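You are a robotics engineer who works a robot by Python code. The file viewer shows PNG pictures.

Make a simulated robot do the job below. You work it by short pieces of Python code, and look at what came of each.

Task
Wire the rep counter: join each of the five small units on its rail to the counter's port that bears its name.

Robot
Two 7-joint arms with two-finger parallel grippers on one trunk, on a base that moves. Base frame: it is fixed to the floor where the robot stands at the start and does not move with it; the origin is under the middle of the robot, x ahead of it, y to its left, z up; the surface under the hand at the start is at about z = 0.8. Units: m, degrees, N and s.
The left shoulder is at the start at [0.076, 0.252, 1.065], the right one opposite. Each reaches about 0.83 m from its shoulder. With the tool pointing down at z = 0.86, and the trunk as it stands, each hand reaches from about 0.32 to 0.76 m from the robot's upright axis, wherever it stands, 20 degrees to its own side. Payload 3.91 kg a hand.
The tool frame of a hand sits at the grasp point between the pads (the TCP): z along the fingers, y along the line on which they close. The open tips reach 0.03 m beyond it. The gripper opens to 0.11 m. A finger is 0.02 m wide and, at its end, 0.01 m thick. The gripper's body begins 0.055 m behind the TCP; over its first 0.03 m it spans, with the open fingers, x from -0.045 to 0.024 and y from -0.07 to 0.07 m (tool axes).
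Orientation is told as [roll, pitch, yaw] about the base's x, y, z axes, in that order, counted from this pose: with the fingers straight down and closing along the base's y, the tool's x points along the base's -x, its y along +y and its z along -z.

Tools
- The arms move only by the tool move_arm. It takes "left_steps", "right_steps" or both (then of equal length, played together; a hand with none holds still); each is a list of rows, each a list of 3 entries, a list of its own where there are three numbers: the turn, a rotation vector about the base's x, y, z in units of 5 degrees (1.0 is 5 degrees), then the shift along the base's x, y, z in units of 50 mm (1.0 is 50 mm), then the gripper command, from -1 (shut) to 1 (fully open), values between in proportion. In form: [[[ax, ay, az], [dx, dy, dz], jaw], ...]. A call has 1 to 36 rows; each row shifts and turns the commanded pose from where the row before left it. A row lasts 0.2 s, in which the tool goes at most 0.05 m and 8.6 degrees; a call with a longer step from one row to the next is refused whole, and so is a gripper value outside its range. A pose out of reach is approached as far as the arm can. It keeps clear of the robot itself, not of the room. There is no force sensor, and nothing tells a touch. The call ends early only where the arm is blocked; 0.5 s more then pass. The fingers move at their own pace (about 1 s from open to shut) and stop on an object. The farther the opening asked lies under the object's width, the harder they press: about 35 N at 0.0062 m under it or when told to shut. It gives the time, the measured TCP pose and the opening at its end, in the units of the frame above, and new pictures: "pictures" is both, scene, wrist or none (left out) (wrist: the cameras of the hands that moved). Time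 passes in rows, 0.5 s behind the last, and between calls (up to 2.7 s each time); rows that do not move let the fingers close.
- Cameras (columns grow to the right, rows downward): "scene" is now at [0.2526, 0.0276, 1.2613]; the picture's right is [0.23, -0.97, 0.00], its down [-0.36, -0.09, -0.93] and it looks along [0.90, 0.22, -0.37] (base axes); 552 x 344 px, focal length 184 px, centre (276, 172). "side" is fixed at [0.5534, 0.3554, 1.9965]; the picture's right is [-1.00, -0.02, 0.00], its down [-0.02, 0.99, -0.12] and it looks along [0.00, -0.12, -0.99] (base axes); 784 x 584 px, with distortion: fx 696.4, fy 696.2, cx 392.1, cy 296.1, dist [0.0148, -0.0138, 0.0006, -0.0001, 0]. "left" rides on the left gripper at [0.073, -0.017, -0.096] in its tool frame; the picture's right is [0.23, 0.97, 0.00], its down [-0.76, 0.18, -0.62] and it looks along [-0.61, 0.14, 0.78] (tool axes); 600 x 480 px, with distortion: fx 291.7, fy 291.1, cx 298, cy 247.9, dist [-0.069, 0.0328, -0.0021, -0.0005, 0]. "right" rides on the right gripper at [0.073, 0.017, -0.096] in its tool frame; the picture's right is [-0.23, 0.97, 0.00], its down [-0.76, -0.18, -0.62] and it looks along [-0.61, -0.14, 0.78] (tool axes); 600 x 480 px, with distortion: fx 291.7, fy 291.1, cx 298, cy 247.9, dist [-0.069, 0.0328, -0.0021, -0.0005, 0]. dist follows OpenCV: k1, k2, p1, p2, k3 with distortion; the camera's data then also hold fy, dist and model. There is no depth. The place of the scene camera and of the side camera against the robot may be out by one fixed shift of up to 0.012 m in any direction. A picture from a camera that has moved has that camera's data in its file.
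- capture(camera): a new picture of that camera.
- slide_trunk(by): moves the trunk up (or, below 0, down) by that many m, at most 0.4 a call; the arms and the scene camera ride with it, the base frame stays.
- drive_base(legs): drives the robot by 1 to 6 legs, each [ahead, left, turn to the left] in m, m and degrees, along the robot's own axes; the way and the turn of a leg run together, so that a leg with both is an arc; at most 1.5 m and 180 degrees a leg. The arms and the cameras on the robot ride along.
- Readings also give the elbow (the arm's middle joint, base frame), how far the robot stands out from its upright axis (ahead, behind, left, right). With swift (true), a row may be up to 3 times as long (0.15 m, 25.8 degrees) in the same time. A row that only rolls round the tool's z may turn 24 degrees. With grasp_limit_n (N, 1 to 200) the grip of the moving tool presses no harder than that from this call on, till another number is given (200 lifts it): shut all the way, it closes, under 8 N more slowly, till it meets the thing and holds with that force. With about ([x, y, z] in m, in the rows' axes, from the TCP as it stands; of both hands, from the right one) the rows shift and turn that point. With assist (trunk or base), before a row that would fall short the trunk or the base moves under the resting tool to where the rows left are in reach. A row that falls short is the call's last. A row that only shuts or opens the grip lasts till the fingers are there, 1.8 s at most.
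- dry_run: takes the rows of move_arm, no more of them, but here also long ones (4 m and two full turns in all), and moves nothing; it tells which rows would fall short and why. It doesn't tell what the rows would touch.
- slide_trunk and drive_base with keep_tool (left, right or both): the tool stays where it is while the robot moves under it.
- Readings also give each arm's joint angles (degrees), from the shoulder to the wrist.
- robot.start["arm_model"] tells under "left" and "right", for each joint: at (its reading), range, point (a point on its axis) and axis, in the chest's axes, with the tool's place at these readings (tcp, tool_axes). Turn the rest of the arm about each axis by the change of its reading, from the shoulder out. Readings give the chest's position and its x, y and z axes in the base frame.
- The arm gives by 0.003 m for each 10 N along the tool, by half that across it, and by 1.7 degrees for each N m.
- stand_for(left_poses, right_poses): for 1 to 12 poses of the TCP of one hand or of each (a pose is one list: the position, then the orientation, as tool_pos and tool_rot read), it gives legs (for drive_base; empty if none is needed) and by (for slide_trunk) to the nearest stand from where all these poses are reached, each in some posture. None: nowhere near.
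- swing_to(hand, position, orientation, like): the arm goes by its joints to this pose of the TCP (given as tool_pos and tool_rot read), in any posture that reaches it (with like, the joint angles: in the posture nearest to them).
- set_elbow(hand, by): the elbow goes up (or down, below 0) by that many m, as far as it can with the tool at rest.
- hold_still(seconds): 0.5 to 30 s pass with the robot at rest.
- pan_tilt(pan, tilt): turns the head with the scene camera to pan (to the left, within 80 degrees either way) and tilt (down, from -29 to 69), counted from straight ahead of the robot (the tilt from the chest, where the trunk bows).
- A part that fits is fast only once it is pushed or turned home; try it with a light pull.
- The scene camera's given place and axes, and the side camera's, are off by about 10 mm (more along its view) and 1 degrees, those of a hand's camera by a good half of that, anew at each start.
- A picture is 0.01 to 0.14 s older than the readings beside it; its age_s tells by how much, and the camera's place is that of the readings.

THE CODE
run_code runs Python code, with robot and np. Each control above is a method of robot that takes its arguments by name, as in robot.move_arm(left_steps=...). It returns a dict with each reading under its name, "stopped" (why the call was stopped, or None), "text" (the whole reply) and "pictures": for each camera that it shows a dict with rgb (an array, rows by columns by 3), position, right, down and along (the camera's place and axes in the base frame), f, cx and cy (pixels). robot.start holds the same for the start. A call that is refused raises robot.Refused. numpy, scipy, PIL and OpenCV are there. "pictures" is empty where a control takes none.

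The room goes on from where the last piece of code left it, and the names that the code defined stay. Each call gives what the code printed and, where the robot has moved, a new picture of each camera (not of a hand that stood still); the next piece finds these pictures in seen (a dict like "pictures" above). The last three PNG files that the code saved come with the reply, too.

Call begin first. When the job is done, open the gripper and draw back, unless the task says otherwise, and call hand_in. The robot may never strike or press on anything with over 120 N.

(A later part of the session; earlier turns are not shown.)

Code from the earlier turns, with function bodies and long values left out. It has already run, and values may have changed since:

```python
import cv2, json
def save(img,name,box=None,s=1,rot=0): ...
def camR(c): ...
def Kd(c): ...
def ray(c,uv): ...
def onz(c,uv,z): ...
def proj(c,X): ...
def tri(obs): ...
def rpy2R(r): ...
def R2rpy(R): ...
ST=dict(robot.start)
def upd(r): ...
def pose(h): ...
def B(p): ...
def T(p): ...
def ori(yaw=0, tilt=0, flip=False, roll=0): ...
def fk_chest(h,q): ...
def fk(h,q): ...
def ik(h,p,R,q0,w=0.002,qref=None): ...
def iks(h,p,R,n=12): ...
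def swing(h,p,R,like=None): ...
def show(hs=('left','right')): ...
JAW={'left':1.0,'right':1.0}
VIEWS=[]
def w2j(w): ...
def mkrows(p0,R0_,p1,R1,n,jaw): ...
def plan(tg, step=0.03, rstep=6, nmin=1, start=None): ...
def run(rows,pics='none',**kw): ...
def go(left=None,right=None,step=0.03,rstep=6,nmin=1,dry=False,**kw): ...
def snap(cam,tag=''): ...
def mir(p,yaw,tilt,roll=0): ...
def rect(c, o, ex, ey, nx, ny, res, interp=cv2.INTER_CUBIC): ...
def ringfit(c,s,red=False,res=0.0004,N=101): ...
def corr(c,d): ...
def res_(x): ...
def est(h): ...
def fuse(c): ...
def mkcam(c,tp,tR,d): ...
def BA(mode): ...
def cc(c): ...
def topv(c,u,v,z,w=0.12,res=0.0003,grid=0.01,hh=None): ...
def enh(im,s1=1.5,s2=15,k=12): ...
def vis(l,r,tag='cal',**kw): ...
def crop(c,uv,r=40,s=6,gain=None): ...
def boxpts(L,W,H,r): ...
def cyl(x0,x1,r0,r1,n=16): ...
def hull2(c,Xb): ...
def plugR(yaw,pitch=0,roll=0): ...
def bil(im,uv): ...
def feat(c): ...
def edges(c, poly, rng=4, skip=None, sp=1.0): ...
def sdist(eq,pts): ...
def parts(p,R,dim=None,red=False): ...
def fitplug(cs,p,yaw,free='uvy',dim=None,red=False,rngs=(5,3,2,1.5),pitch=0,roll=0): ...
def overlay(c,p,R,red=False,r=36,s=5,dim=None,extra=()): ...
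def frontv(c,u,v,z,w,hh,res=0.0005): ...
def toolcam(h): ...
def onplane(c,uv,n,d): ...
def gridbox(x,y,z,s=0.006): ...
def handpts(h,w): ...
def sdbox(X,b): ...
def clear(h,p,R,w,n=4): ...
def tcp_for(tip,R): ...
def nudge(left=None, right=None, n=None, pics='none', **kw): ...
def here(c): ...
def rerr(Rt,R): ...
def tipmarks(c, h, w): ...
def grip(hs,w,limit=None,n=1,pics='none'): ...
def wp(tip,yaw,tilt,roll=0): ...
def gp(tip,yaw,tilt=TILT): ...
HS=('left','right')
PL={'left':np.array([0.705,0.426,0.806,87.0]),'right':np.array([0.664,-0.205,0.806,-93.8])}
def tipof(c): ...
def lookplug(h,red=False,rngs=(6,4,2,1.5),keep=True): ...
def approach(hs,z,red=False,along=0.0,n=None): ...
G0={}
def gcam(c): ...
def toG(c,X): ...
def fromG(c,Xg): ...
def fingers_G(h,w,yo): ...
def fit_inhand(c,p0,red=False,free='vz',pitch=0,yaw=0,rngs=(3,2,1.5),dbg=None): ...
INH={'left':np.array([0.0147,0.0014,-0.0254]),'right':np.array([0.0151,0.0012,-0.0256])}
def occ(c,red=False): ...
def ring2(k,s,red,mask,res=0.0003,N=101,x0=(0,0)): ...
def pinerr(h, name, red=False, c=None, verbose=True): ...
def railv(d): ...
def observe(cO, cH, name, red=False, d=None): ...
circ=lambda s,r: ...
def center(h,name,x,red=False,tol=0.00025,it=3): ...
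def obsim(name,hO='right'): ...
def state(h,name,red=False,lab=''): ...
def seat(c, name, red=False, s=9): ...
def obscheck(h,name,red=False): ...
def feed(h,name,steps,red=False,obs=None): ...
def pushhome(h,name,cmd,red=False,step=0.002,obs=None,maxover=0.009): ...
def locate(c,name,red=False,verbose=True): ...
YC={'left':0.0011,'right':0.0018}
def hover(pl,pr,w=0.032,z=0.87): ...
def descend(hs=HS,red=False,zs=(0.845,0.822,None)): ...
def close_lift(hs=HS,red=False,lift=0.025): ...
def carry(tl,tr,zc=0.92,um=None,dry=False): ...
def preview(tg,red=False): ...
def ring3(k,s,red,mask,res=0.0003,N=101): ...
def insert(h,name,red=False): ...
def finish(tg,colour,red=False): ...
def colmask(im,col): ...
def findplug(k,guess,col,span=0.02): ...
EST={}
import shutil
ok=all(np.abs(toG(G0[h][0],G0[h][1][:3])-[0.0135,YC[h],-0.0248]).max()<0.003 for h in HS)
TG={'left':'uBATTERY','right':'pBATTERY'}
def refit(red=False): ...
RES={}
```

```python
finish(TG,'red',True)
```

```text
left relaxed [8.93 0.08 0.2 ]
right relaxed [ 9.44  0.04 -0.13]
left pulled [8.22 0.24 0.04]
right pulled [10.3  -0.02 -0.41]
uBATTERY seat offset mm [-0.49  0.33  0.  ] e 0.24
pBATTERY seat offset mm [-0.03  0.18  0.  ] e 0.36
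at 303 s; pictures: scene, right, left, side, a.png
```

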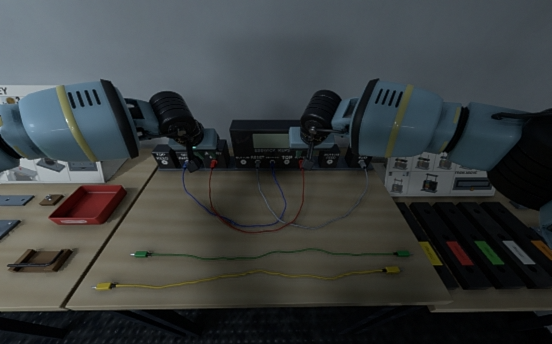

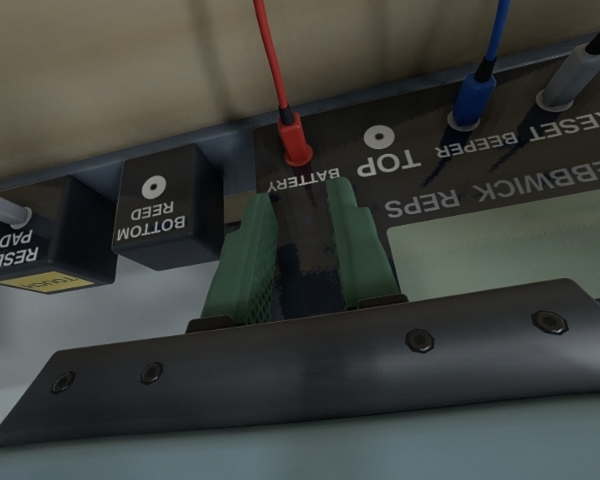

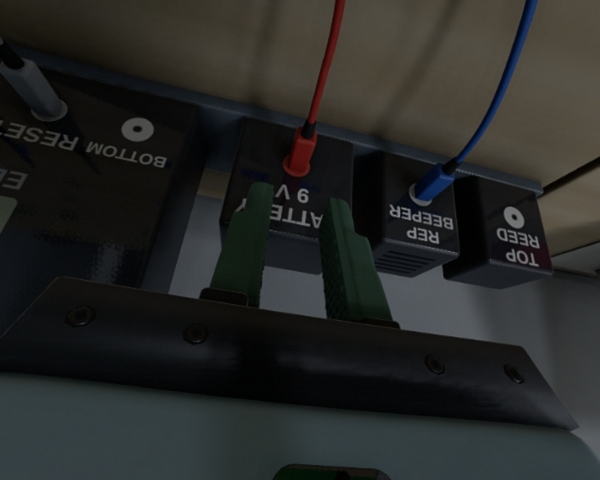

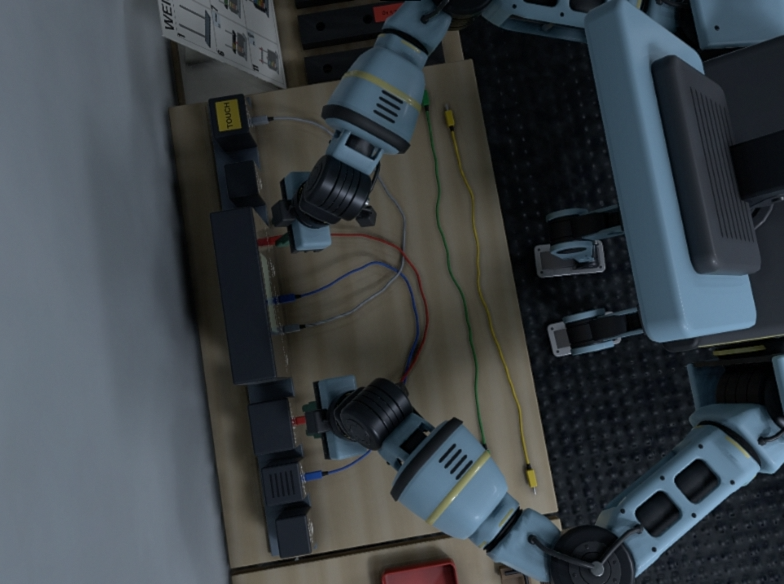

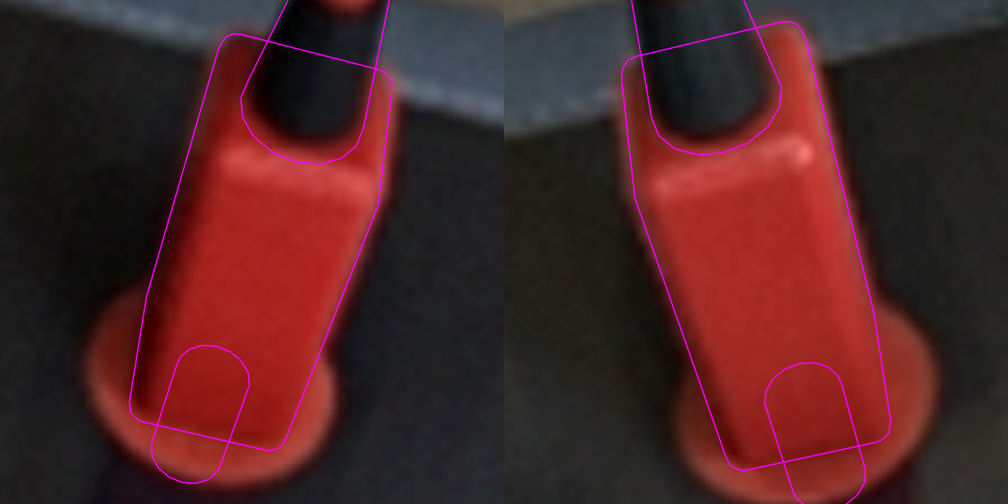

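```python
def backoff(u=0.68,z=0.96):
    tg={}
    for h in HS:
        p,R=pose(h);p=T(p);tg[h]=(np.array([u,p[1],z]),R)
    go(**tg)
backoff()
upd(robot.drive_base(legs=[[-0.07,0,0]])); print(ST['robot x, y, heading'])
hover(EST['green','left'],EST['green','right'])
def refind(col):
    t=[]
    for h in HS:
        c=snap(h,'plug'); v,e=findplug(cc(c),PL[h][[0,1,3]],col); PL[h]=v[:4]; print(h,v[:4],e); t.append(overlay(cc(c),v[:3],plugR(*v[3:6]),col=='red',r=34,s=7))
    save(np.hstack(t),'a.png')
refind('green')
```

```text
off left [ 1.9 -1.1  0.6] [-0.  0. -0.]
 off right [-1.3 -1.  -0.2] [ 0.17 -0.1   0.1 ]
[-0.021, 0.0867, 10.6]
 off left [ 1.7 -0.   0.6] [-0.3   0.17 -0.25]
 off right [ 0.5 -1.5 -1.1] [ 0.2  -0.17 -0.05]
left T [0.4948 0.3709 0.8948] rpy [  0.2 -29.7  89.7] w 0.0319 q [139.7, 38.9, -116.1, 107.4, -93.0, 99.3, -25.2] elb [0.3421 0.5284 1.1477]
right T [ 0.4896 -0.2296  0.8931] rpy [  0.2 -29.8 -90.3] w 0.0317 q [139.7, 44.2, -116.2, 108.9, -96.2, 99.5, -28.6] elb [ 0.3193 -0.3779  1.1432]
not found
Traceback (most recent call last):
  File "code72", line 15, in <module>
    refind('green')
    ~~~~~~^^^^^^^^^
  File "code72", line 13, in refind
    c=snap(h,'plug'); v,e=findplug(cc(c),PL[h][[0,1,3]],col); PL[h]=v[:4]; print(h,v[:4],e); t.append(overlay(cc(c),v[:3],plugR(*v[3:6]),col=='red',r=34,s=7))
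                      ^^^
TypeError: cannot unpack non-iterable NoneType object
at 311 s; pictures: scene, right, left, side
```

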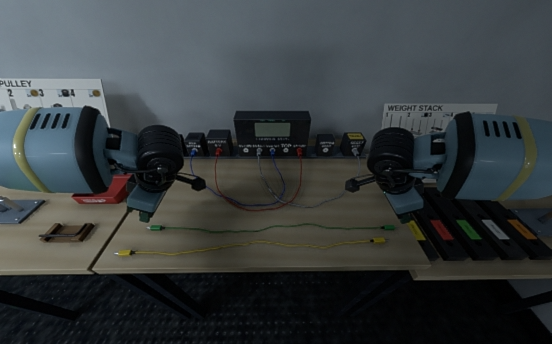

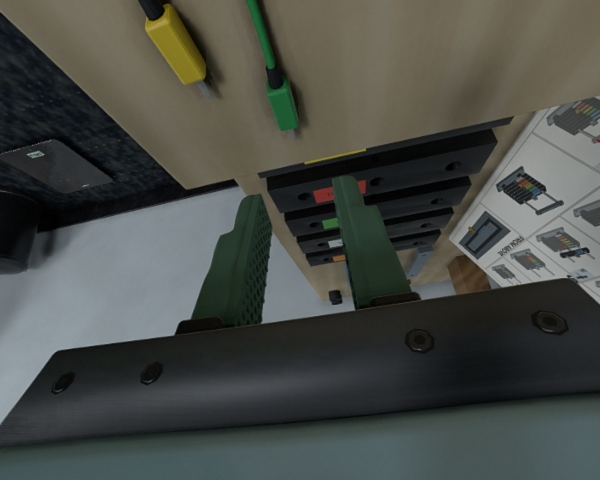

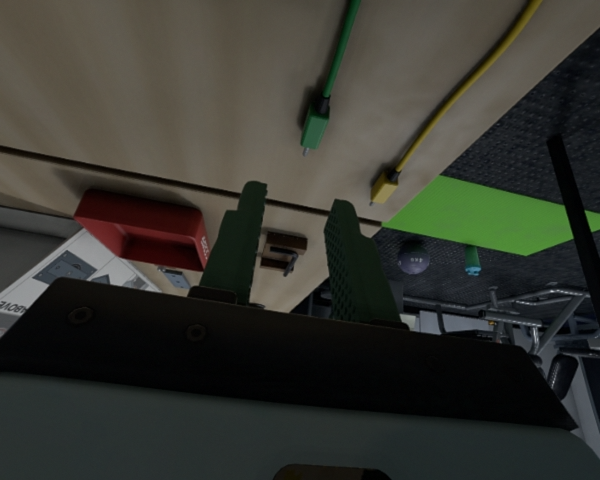

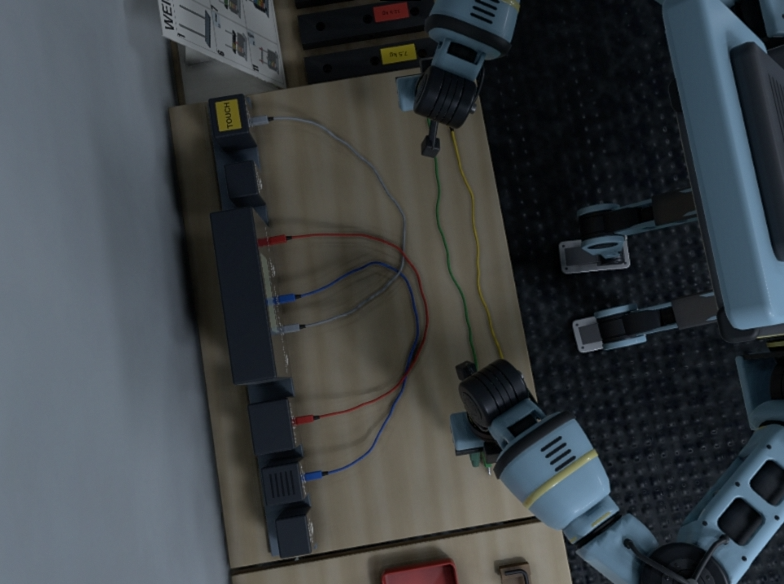

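```python
def colmask(im,col):
    f=cv2.GaussianBlur(np.asarray(im).astype(np.float32),(0,0),0.7); r,g,b=f[...,0],f[...,1],f[...,2]; s=r+g+b+6
    if col=='red': return r/s>0.48
    if col=='green': return (g-r)/s>0.09
    if col=='yellow': return (0.5*(r+g)-b)/s>0.16
refind('green')
for h,g in (('left',(0.422,0.435,90)),('right',(0.453,-0.198,-95))):
    r=findplug(cc([x for x in VIEWS if x['cam']==h][-1]),g,'yellow'); print('yellow',h,r and (r[0][:4],r[1]))
    if r: EST['yellow',h]=r[0][[0,1,3]]
```

```text
left [ 0.4878  0.393   0.8063 90.4345] 0.33910058610899796
right [  0.49    -0.2409   0.807  -90.0822] 0.1131004304568819
yellow left (array([ 0.4257,  0.423 ,  0.8063, 91.9561]), np.float64(0.23771880574531679))
yellow right (array([  0.4534,  -0.1978,   0.807 , -87.1761]), np.float64(0.14762254513928497))
at 311 s; pictures: a.png
```

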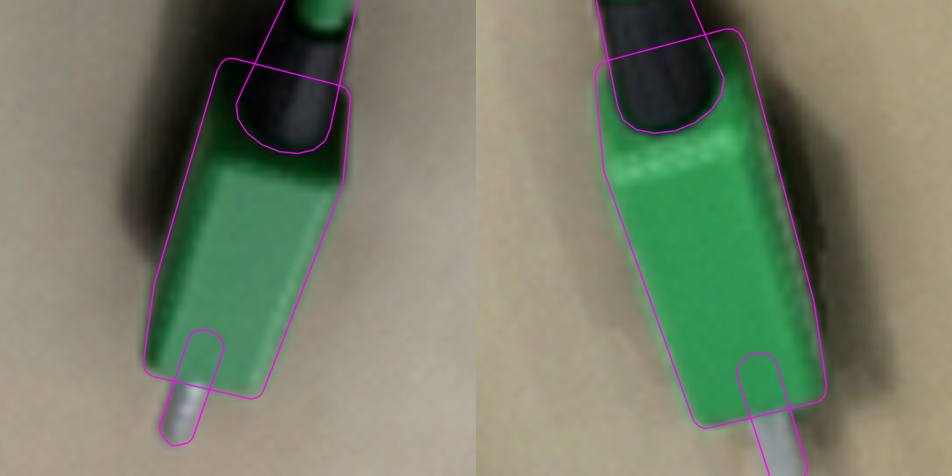

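```python
for h in HS: JAW[h]=w2j(0.027)
descend(); shutil.copy('a.png','b.png')
ok=all(np.abs(toG(G0[h][0],G0[h][1][:3])-[0.0135,YC[h],-0.0248]).max()<0.003 for h in HS); print('ok',ok)
if ok: close_lift()
```

```text
left plug [ 0.4878  0.393   0.8063 90.4183] e 0.35 tip [0.493  0.3843 0.8701] rot [ 0.26 -0.18  0.64]
right plug [  0.49    -0.2409   0.807  -90.0353] e 0.12 tip [ 0.4913 -0.2442  0.869 ] rot [-0.19  0.19  0.23]
left plug [ 0.4876  0.3936  0.8063 89.8888] e 0.26 tip [0.487  0.3934 0.8449] rot [-0.1   0.14 -0.43]
right plug [  0.4904  -0.2429   0.807  -89.6999] e 0.14 tip [ 0.491  -0.2392  0.8474] rot [ 0.24 -0.18  0.54]
left plug [ 0.4881  0.3925  0.8063 90.3051] e 0.22 tip [0.4882 0.3934 0.8214] rot [-0.12  0.01 -0.12]
right plug [  0.4892  -0.2408   0.807  -90.04  ] e 0.19 tip [ 0.4883 -0.2407  0.8204] rot [-0.17 -0.34 -0.25]
left plug [ 0.4877  0.394   0.8063 89.9682] e 0.34 tip [0.4867 0.3939 0.8068] rot [-0.09  0.14 -0.35]
left G by last [ 0.014   0.0001 -0.0248] G by mean [ 0.0131 -0.     -0.0248]
right plug [  0.4903  -0.2395   0.807  -89.5181] e 0.26 tip [ 0.4913 -0.2402  0.8065] rot [-0.15  0.21  0.24]
right G by last [ 0.0133  0.0008 -0.0237] G by mean [ 0.0153  0.0004 -0.0237]
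ok True
widths [0.0107, 0.0109]
left pre [ 0.0136  0.0011 -0.0245] fit [ 0.0136  0.001  -0.0247] e 0.59 pitch fit [-0.0245  0.     -1.5212]
right pre [ 0.0143  0.0018 -0.0242] fit [ 0.0143  0.002  -0.0235] e 0.22 pitch fit [-0.0235  0.     -0.8465]
widths [0.0107, 0.0109] {'left': array([ 0.0136,  0.0011, -0.0247]), 'right': array([ 0.0143,  0.0018, -0.0235])}
at 318 s; pictures: scene, right, left, side, b.png, a.png
```

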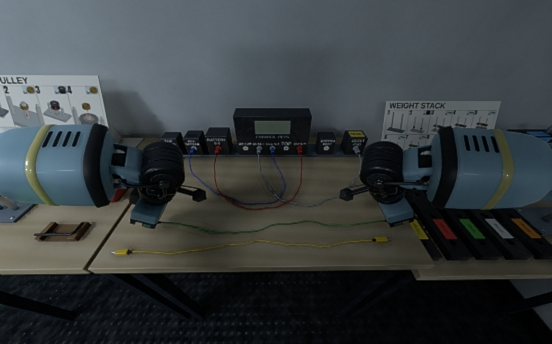

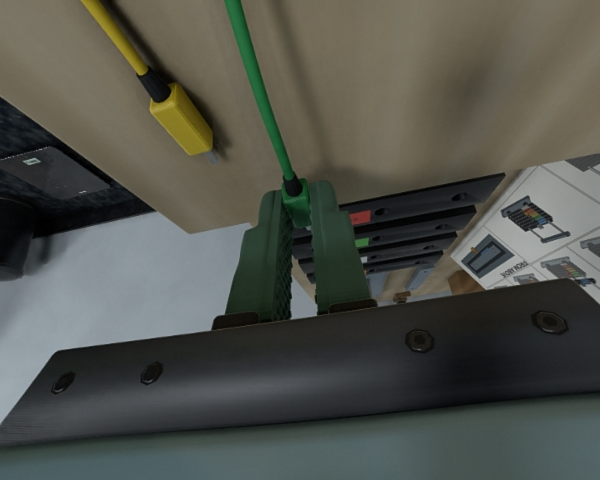

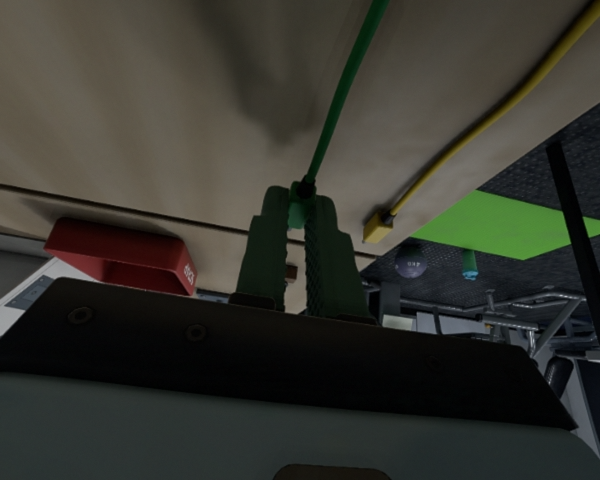

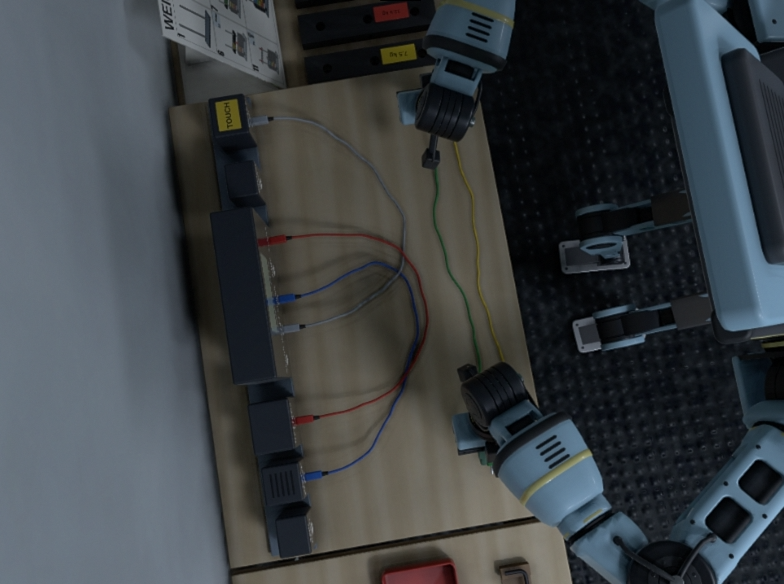

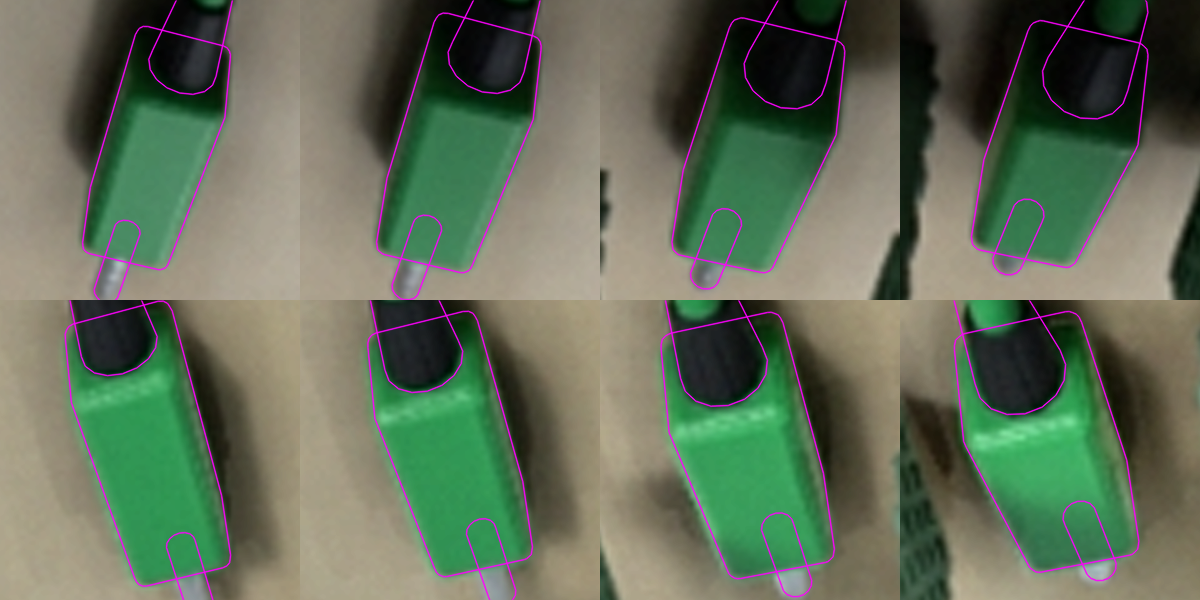

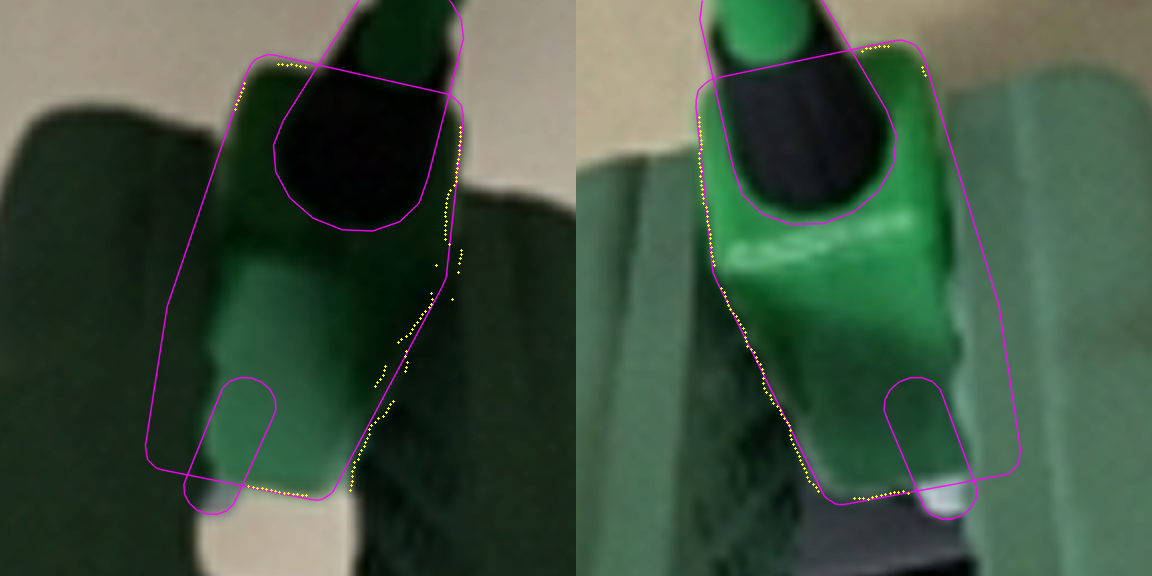

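```python
def forward(u,z,db):
    tg={}
    for h in HS:
        s=1 if h=='left' else -1
        PL[h]=np.array([u,PL[h][1]-0.015*s,PL[h][2],PL[h][3]*0.8]); tg[h]=gp((u,PL[h][1],z),PL[h][3])
    go(**tg,step=0.015,rstep=4)
    upd(robot.drive_base(legs=[[db,0,0]])); print(ST['robot x, y, heading'])
    for h in HS: PL[h][0]+=db
forward(0.54,0.91,0.07)
TG={'left':'pBOTTOM','right':'uBOTTOM'}
carry(TG['left'],TG['right'],zc=0.94,um=0.67)
refit()
```

```text
off left [2.1 0.2 1.4] [0.03 0.08 0.09]
[0.0471, 0.1022, 10.5]
every row is in reach
 off left [-0.8  1.  -1.6] [ 0.   -0.   -0.16]
left T [0.7102 0.1814 0.8876] rpy [  0.  -30.    0.2] w 0.0107 q [133.2, 22.1, -108.6, 89.3, -109.0, 65.5, -105.1] elb [0.4587 0.4386 1.1167]
right T [ 0.7116 -0.1204  0.8882] rpy [  0.1 -30.2   0. ] w 0.0109 q [134.0, 37.7, -109.8, 94.7, -108.8, 61.1, -116.1] elb [ 0.4166 -0.345   1.1157]
left INH [ 0.0136  0.0011 -0.0247] vz [ 0.0136  0.0014 -0.0246] vzp [ 0.0136  0.0013 -0.0244] pitch -2.0 e 0.18 front z -0.0249
right INH [ 0.0143  0.0018 -0.0235] vz [ 0.0143  0.0021 -0.0239] vzp [ 0.0143  0.0018 -0.0238] pitch -1.0 e 0.47 front z -0.0241
at 328 s; pictures: scene, right, left, side, a.png
```

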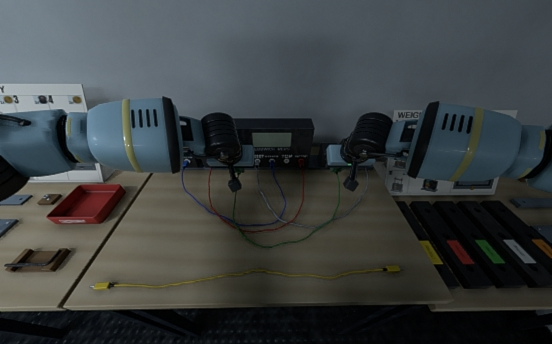

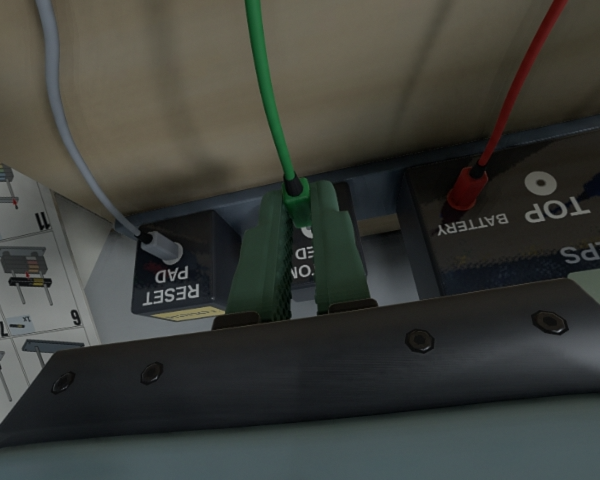

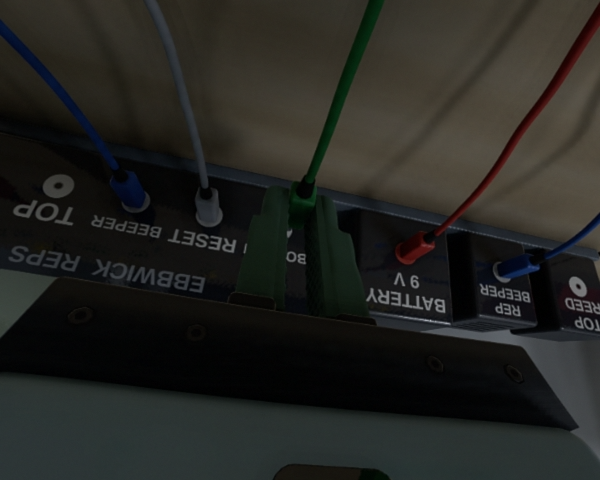

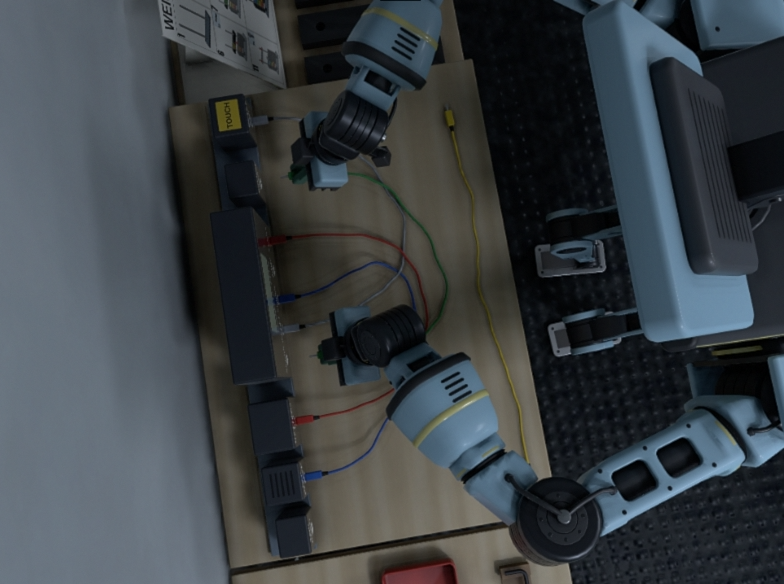

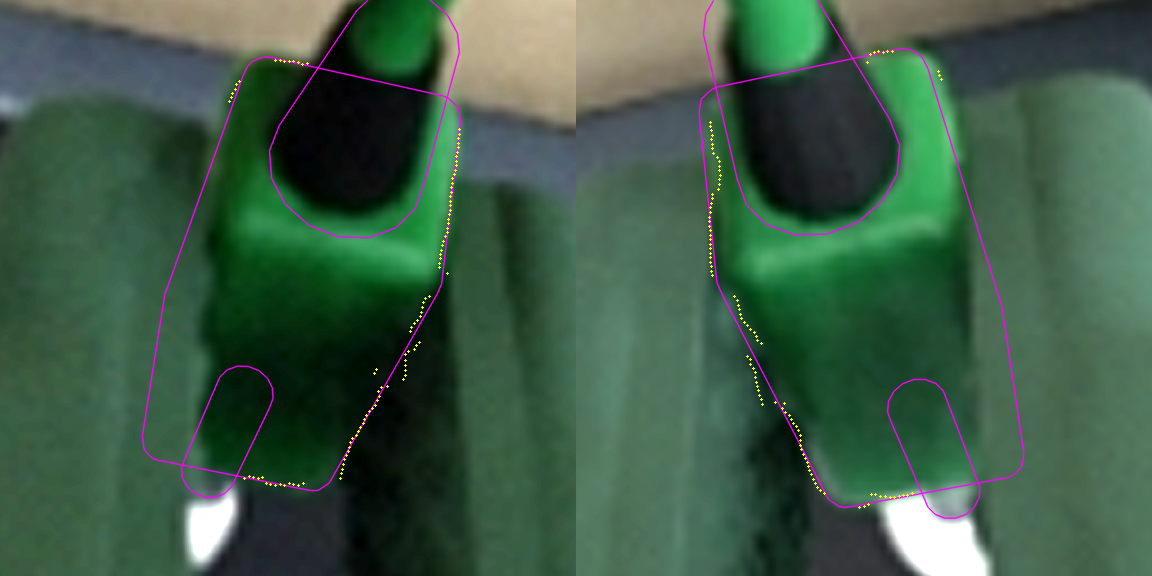

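```python
INH['left']=np.array([0.0136,0.0011,-0.0249]);INH['right']=np.array([0.0137,0.0018,-0.0235])
preview(TG)
for h,n in TG.items():
    center(h,n,-0.003,it=4,tol=0.0004); pinerr(h,n)
```

```text
rings [('uBATTERY', 0.38, [0.84, -0.32]), ('pBOTTOM', 0.67, [0.74, -0.2]), ('pRESET', 0.47, [0.41, -0.06]), ('pBEEPER', 0.49, [0.3, -0.07])] e [ 0.46 -0.59 -0.02] chi 0.7
left pBOTTOM pin-socket mm [-12.91  -4.59  -2.85] rot [-0.02 -0.01  0.13]
  rings [('pBATTERY', 0.5, [-0.04, 0.78]), ('uBOTTOM', 0.65, [0.14, 1.09]), ('uRESET', 0.5, [-0.18, 1.31])] e [ 0.03 -0.06 -1.07] chi 0.7
right uBOTTOM pin-socket mm [-12.69   2.07  -3.74] rot [-0.04  0.21 -0.22]
left at [-12.92  -4.6   -2.85] rot [-0.02 -0.01  0.13]
left at [-3.07  0.53  0.5 ] rot [0.02 0.05 0.15]
left at [-3.23 -0.27 -0.6 ] rot [-0.01  0.08  0.1 ]
left at [-2.31 -0.27 -0.06] rot [0.01 0.04 0.09]
  rings [('uBATTERY', 0.4, [0.7, -0.56]), ('pRESET', 0.42, [-0.08, -0.3]), ('pBEEPER', 0.48, [-0.14, -0.26])] e [ 0.57 -0.1   0.12] chi 0.3
left pBOTTOM pin-socket mm [-2.28 -0.28 -0.08] rot [0.01 0.04 0.09]
right at [-13.     2.14  -3.47] rot [-0.03  0.21 -0.16]
right at [-3.21  0.87 -0.39] rot [-0.01 -0.11 -0.2 ]
right at [-3.12  0.05  0.37] rot [ 0.03 -0.13 -0.15]
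  rings [('pBATTERY', 0.5, [-0.47, 0.37]), ('uRESET', 0.52, [0.38, 0.95])] e [-0.55  0.16 -0.38] chi 0.3
right uBOTTOM pin-socket mm [-3.12  0.05  0.38] rot [ 0.03 -0.13 -0.15]
at 333 s; pictures: scene, right, left, side, b.png
```

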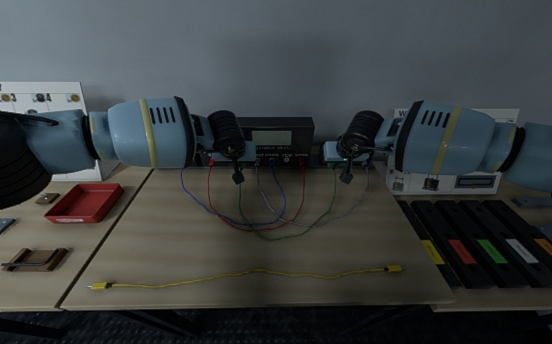

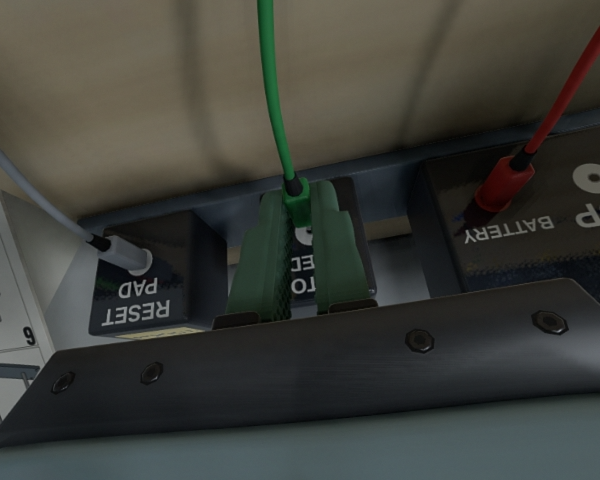

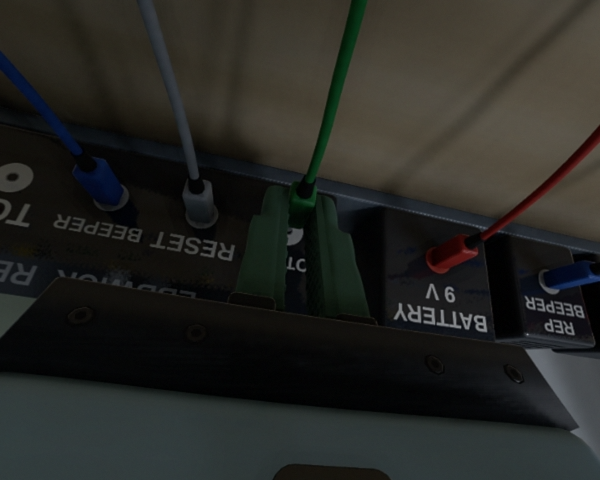

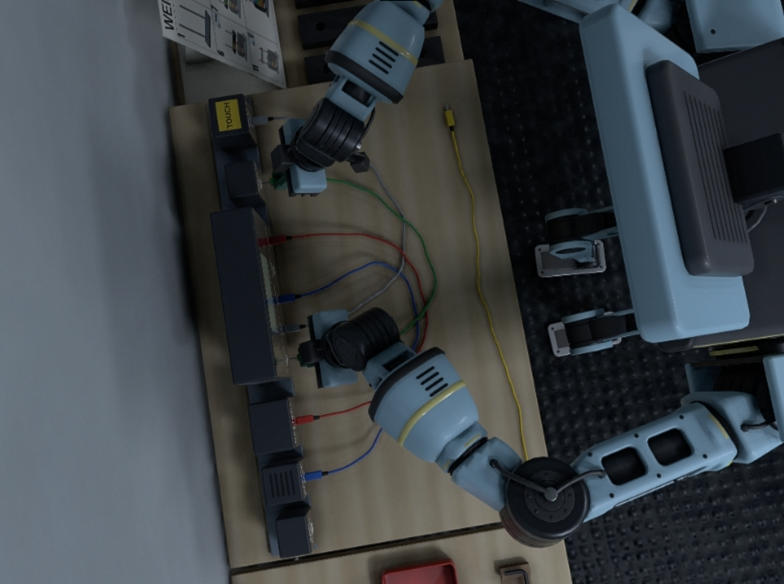

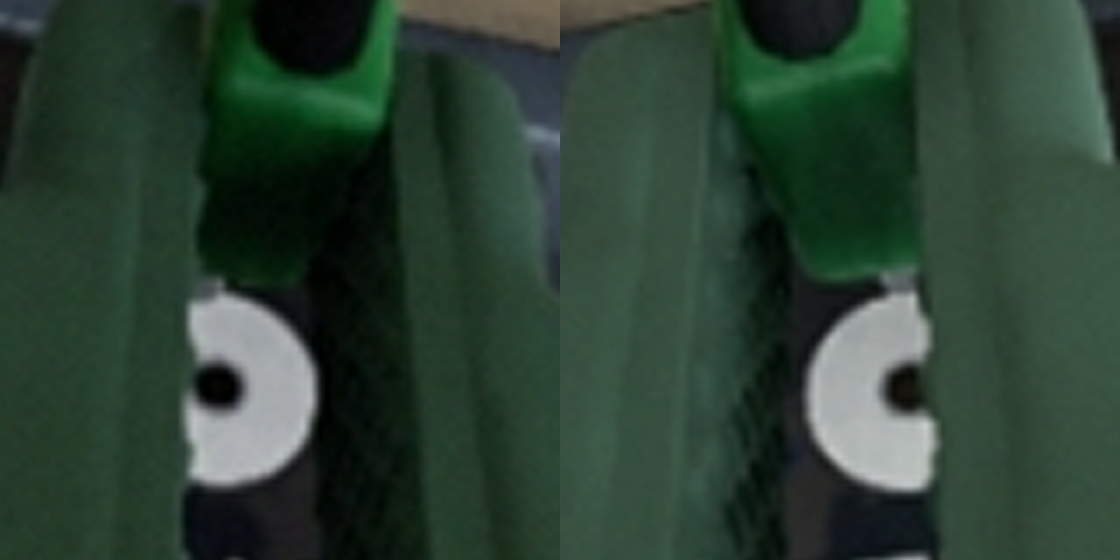

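```python
RES={}
for h,n in TG.items(): RES[h]=insert(h,n)
save(np.vstack([RES[h][3] for h in TG]),'a.png'); print([RES[h][0] for h in TG])
```

```text
left pBOTTOM -0.7:(-1.3 -0.1 0.1) 0.8:(-0.2 -0.4 0.9) 2.3:(1.7 -0.2 0.2) 4.3:(3.8 0.0 -0.7) 6.3:(4.7 -0.1 -0.7) 8.3:(7.4 -0.0 -0.8) 10.3:(8.4 -0.1 -0.9) 12.3:(9.3 -0.0 -0.8) 14.3:(10.2 -0.0 -0.8) 16.3:(13.2 0.1 -0.8) 18.3:(14.3 -0.0 -0.8) 20.3:(14.8 -0.1 -0.8) 22.3:(14.8 -0.0 -0.9)
right uBOTTOM -3.2:(-2.0 -0.3 0.2) -1.7:(-0.4 0.1 -0.3) -0.2:(1.0 0.3 0.6) 1.3:(2.1 0.2 0.6) 3.3:(3.1 0.2 0.6) 5.3:(5.9 0.4 0.6) 7.3:(6.6 0.2 0.6) 9.3:(7.5 0.2 0.6) 11.3:(8.4 0.2 0.6) 13.3:(11.5 0.3 0.6) 15.3:(12.7 0.2 0.5) 17.3:(12.8 0.2 0.5) 19.3:(12.7 0.2 0.5)
[True, True]
at 351 s; pictures: scene, right, left, side, a.png
```

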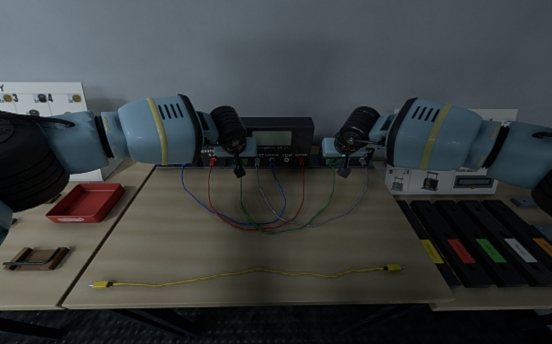

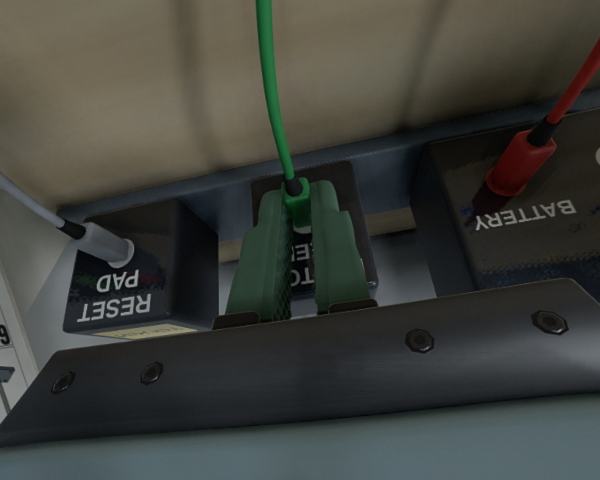

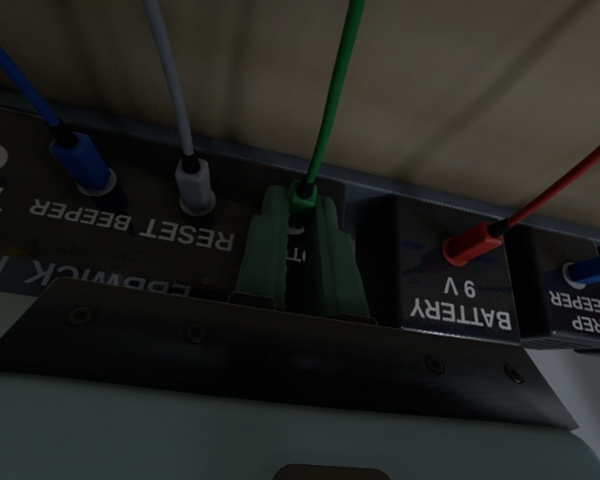

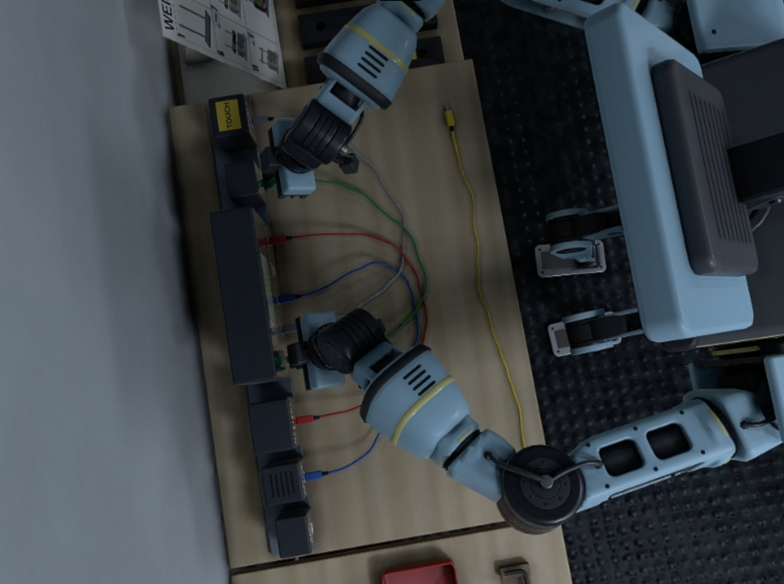

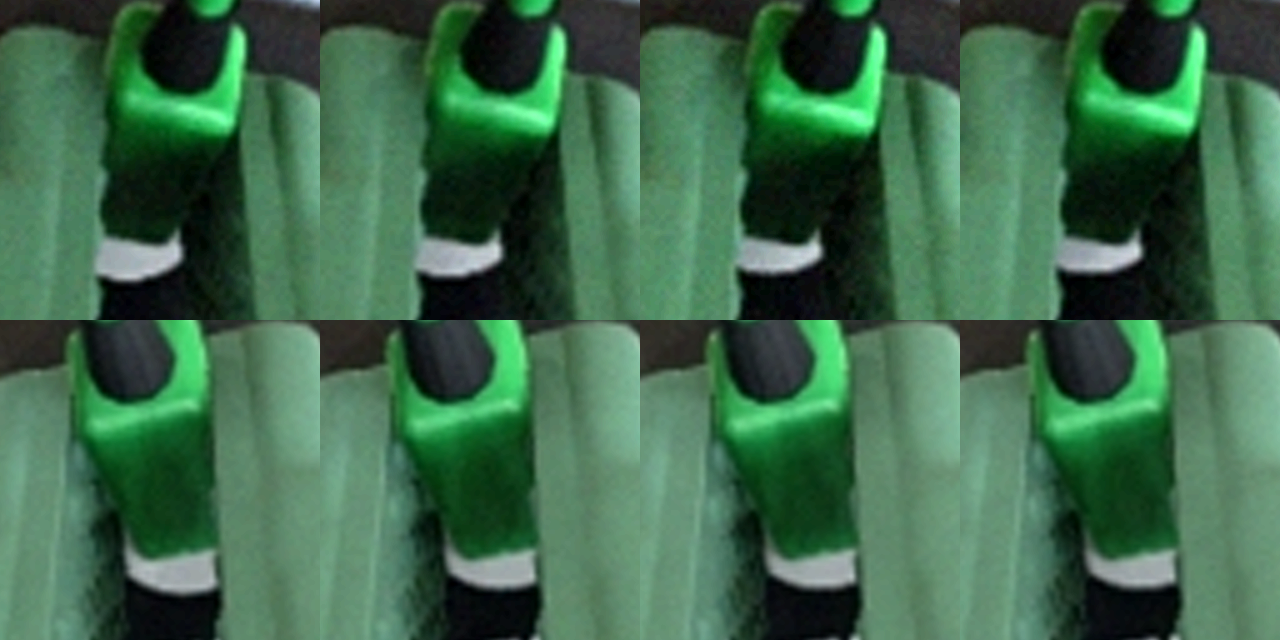

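```python
finish(TG,'green')
```

```text
left relaxed [14.79 -0.   -0.77]
right relaxed [12.82  0.28  0.58]
left pulled [14.95  0.05 -0.58]
right pulled [13.94  0.21  0.12]
pBOTTOM seat offset mm [-0.32  0.45  0.  ] e 0.22
uBOTTOM seat offset mm [-0.51  0.35  0.  ] e 0.39
at 355 s; pictures: scene, right, left, side, a.png
```

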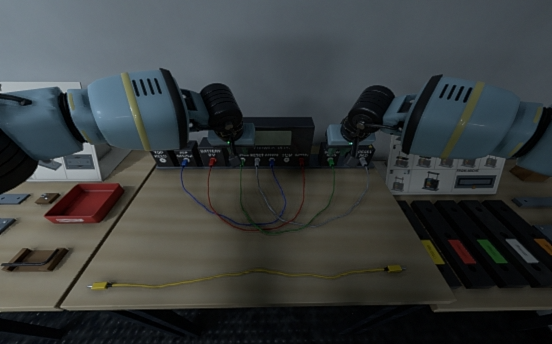

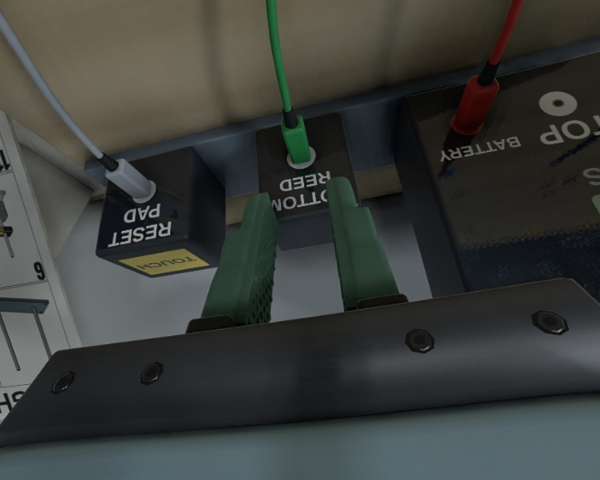

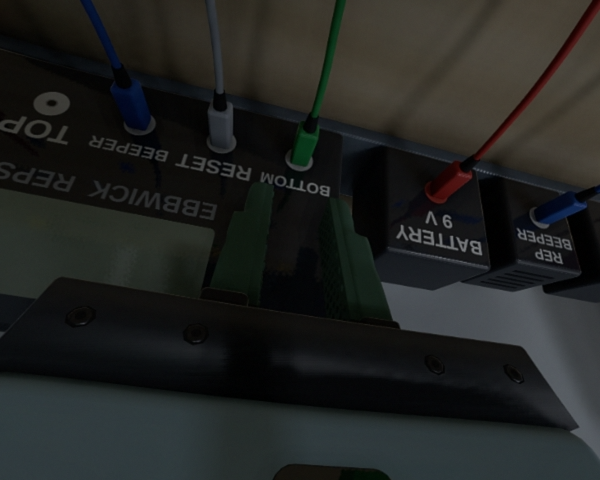

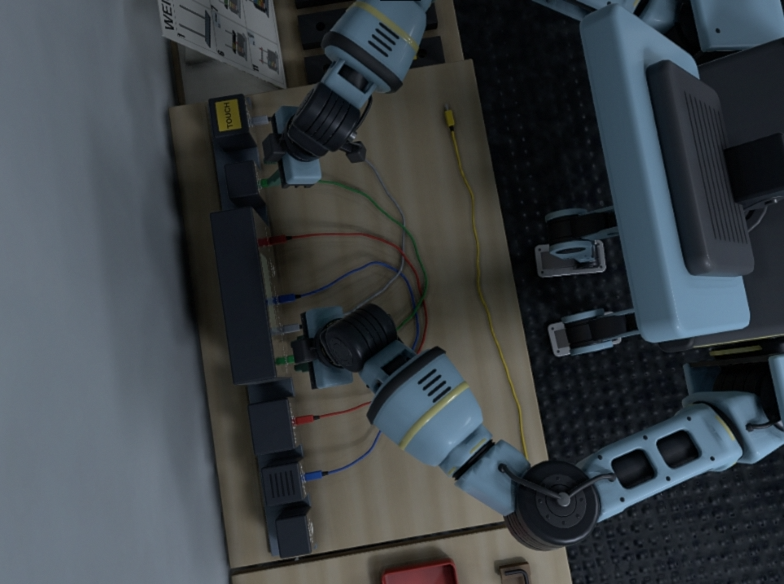

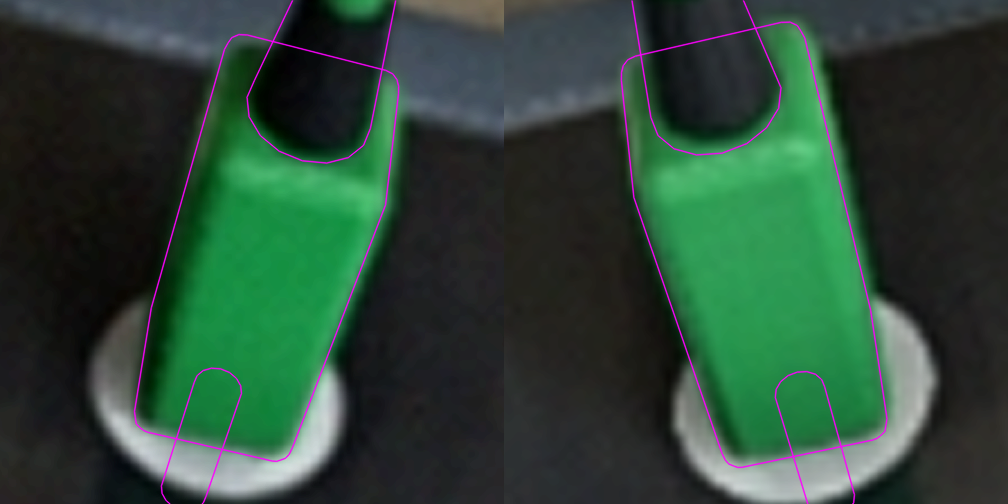

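```python
backoff()
upd(robot.drive_base(legs=[[-0.125,0.01,0]])); print(ST['robot x, y, heading'])
hover((0.423,0.433,92),EST['yellow','right'])
refind('yellow')
```

```text
off right [-0.3  1.1  2.4] [ 0.  -0.2  0. ]
[-0.0793, 0.0858, 10.5]
 off right [ 2.6  1.8 -1.9] [ 0.11 -0.17 -0.02]
left T [0.4237 0.4198 0.8934] rpy [  0.  -29.9  92.2] w 0.0318 q [143.7, 45.3, -119.4, 111.8, -93.4, 99.2, -25.4] elb [0.2614 0.5698 1.1459]
right T [ 0.4553 -0.182   0.8923] rpy [  0.2 -29.9 -87.3] w 0.0318 q [139.7, 37.5, -115.2, 104.6, -94.6, 99.0, -29.7] elb [ 0.2852 -0.3355  1.1379]
left [ 0.4203  0.4363  0.8063 92.9339] 0.24770869092043313
right [  0.4525  -0.1971   0.807  -87.1908] 0.17376621189488617
at 363 s; pictures: scene, right, left, side, a.png
```

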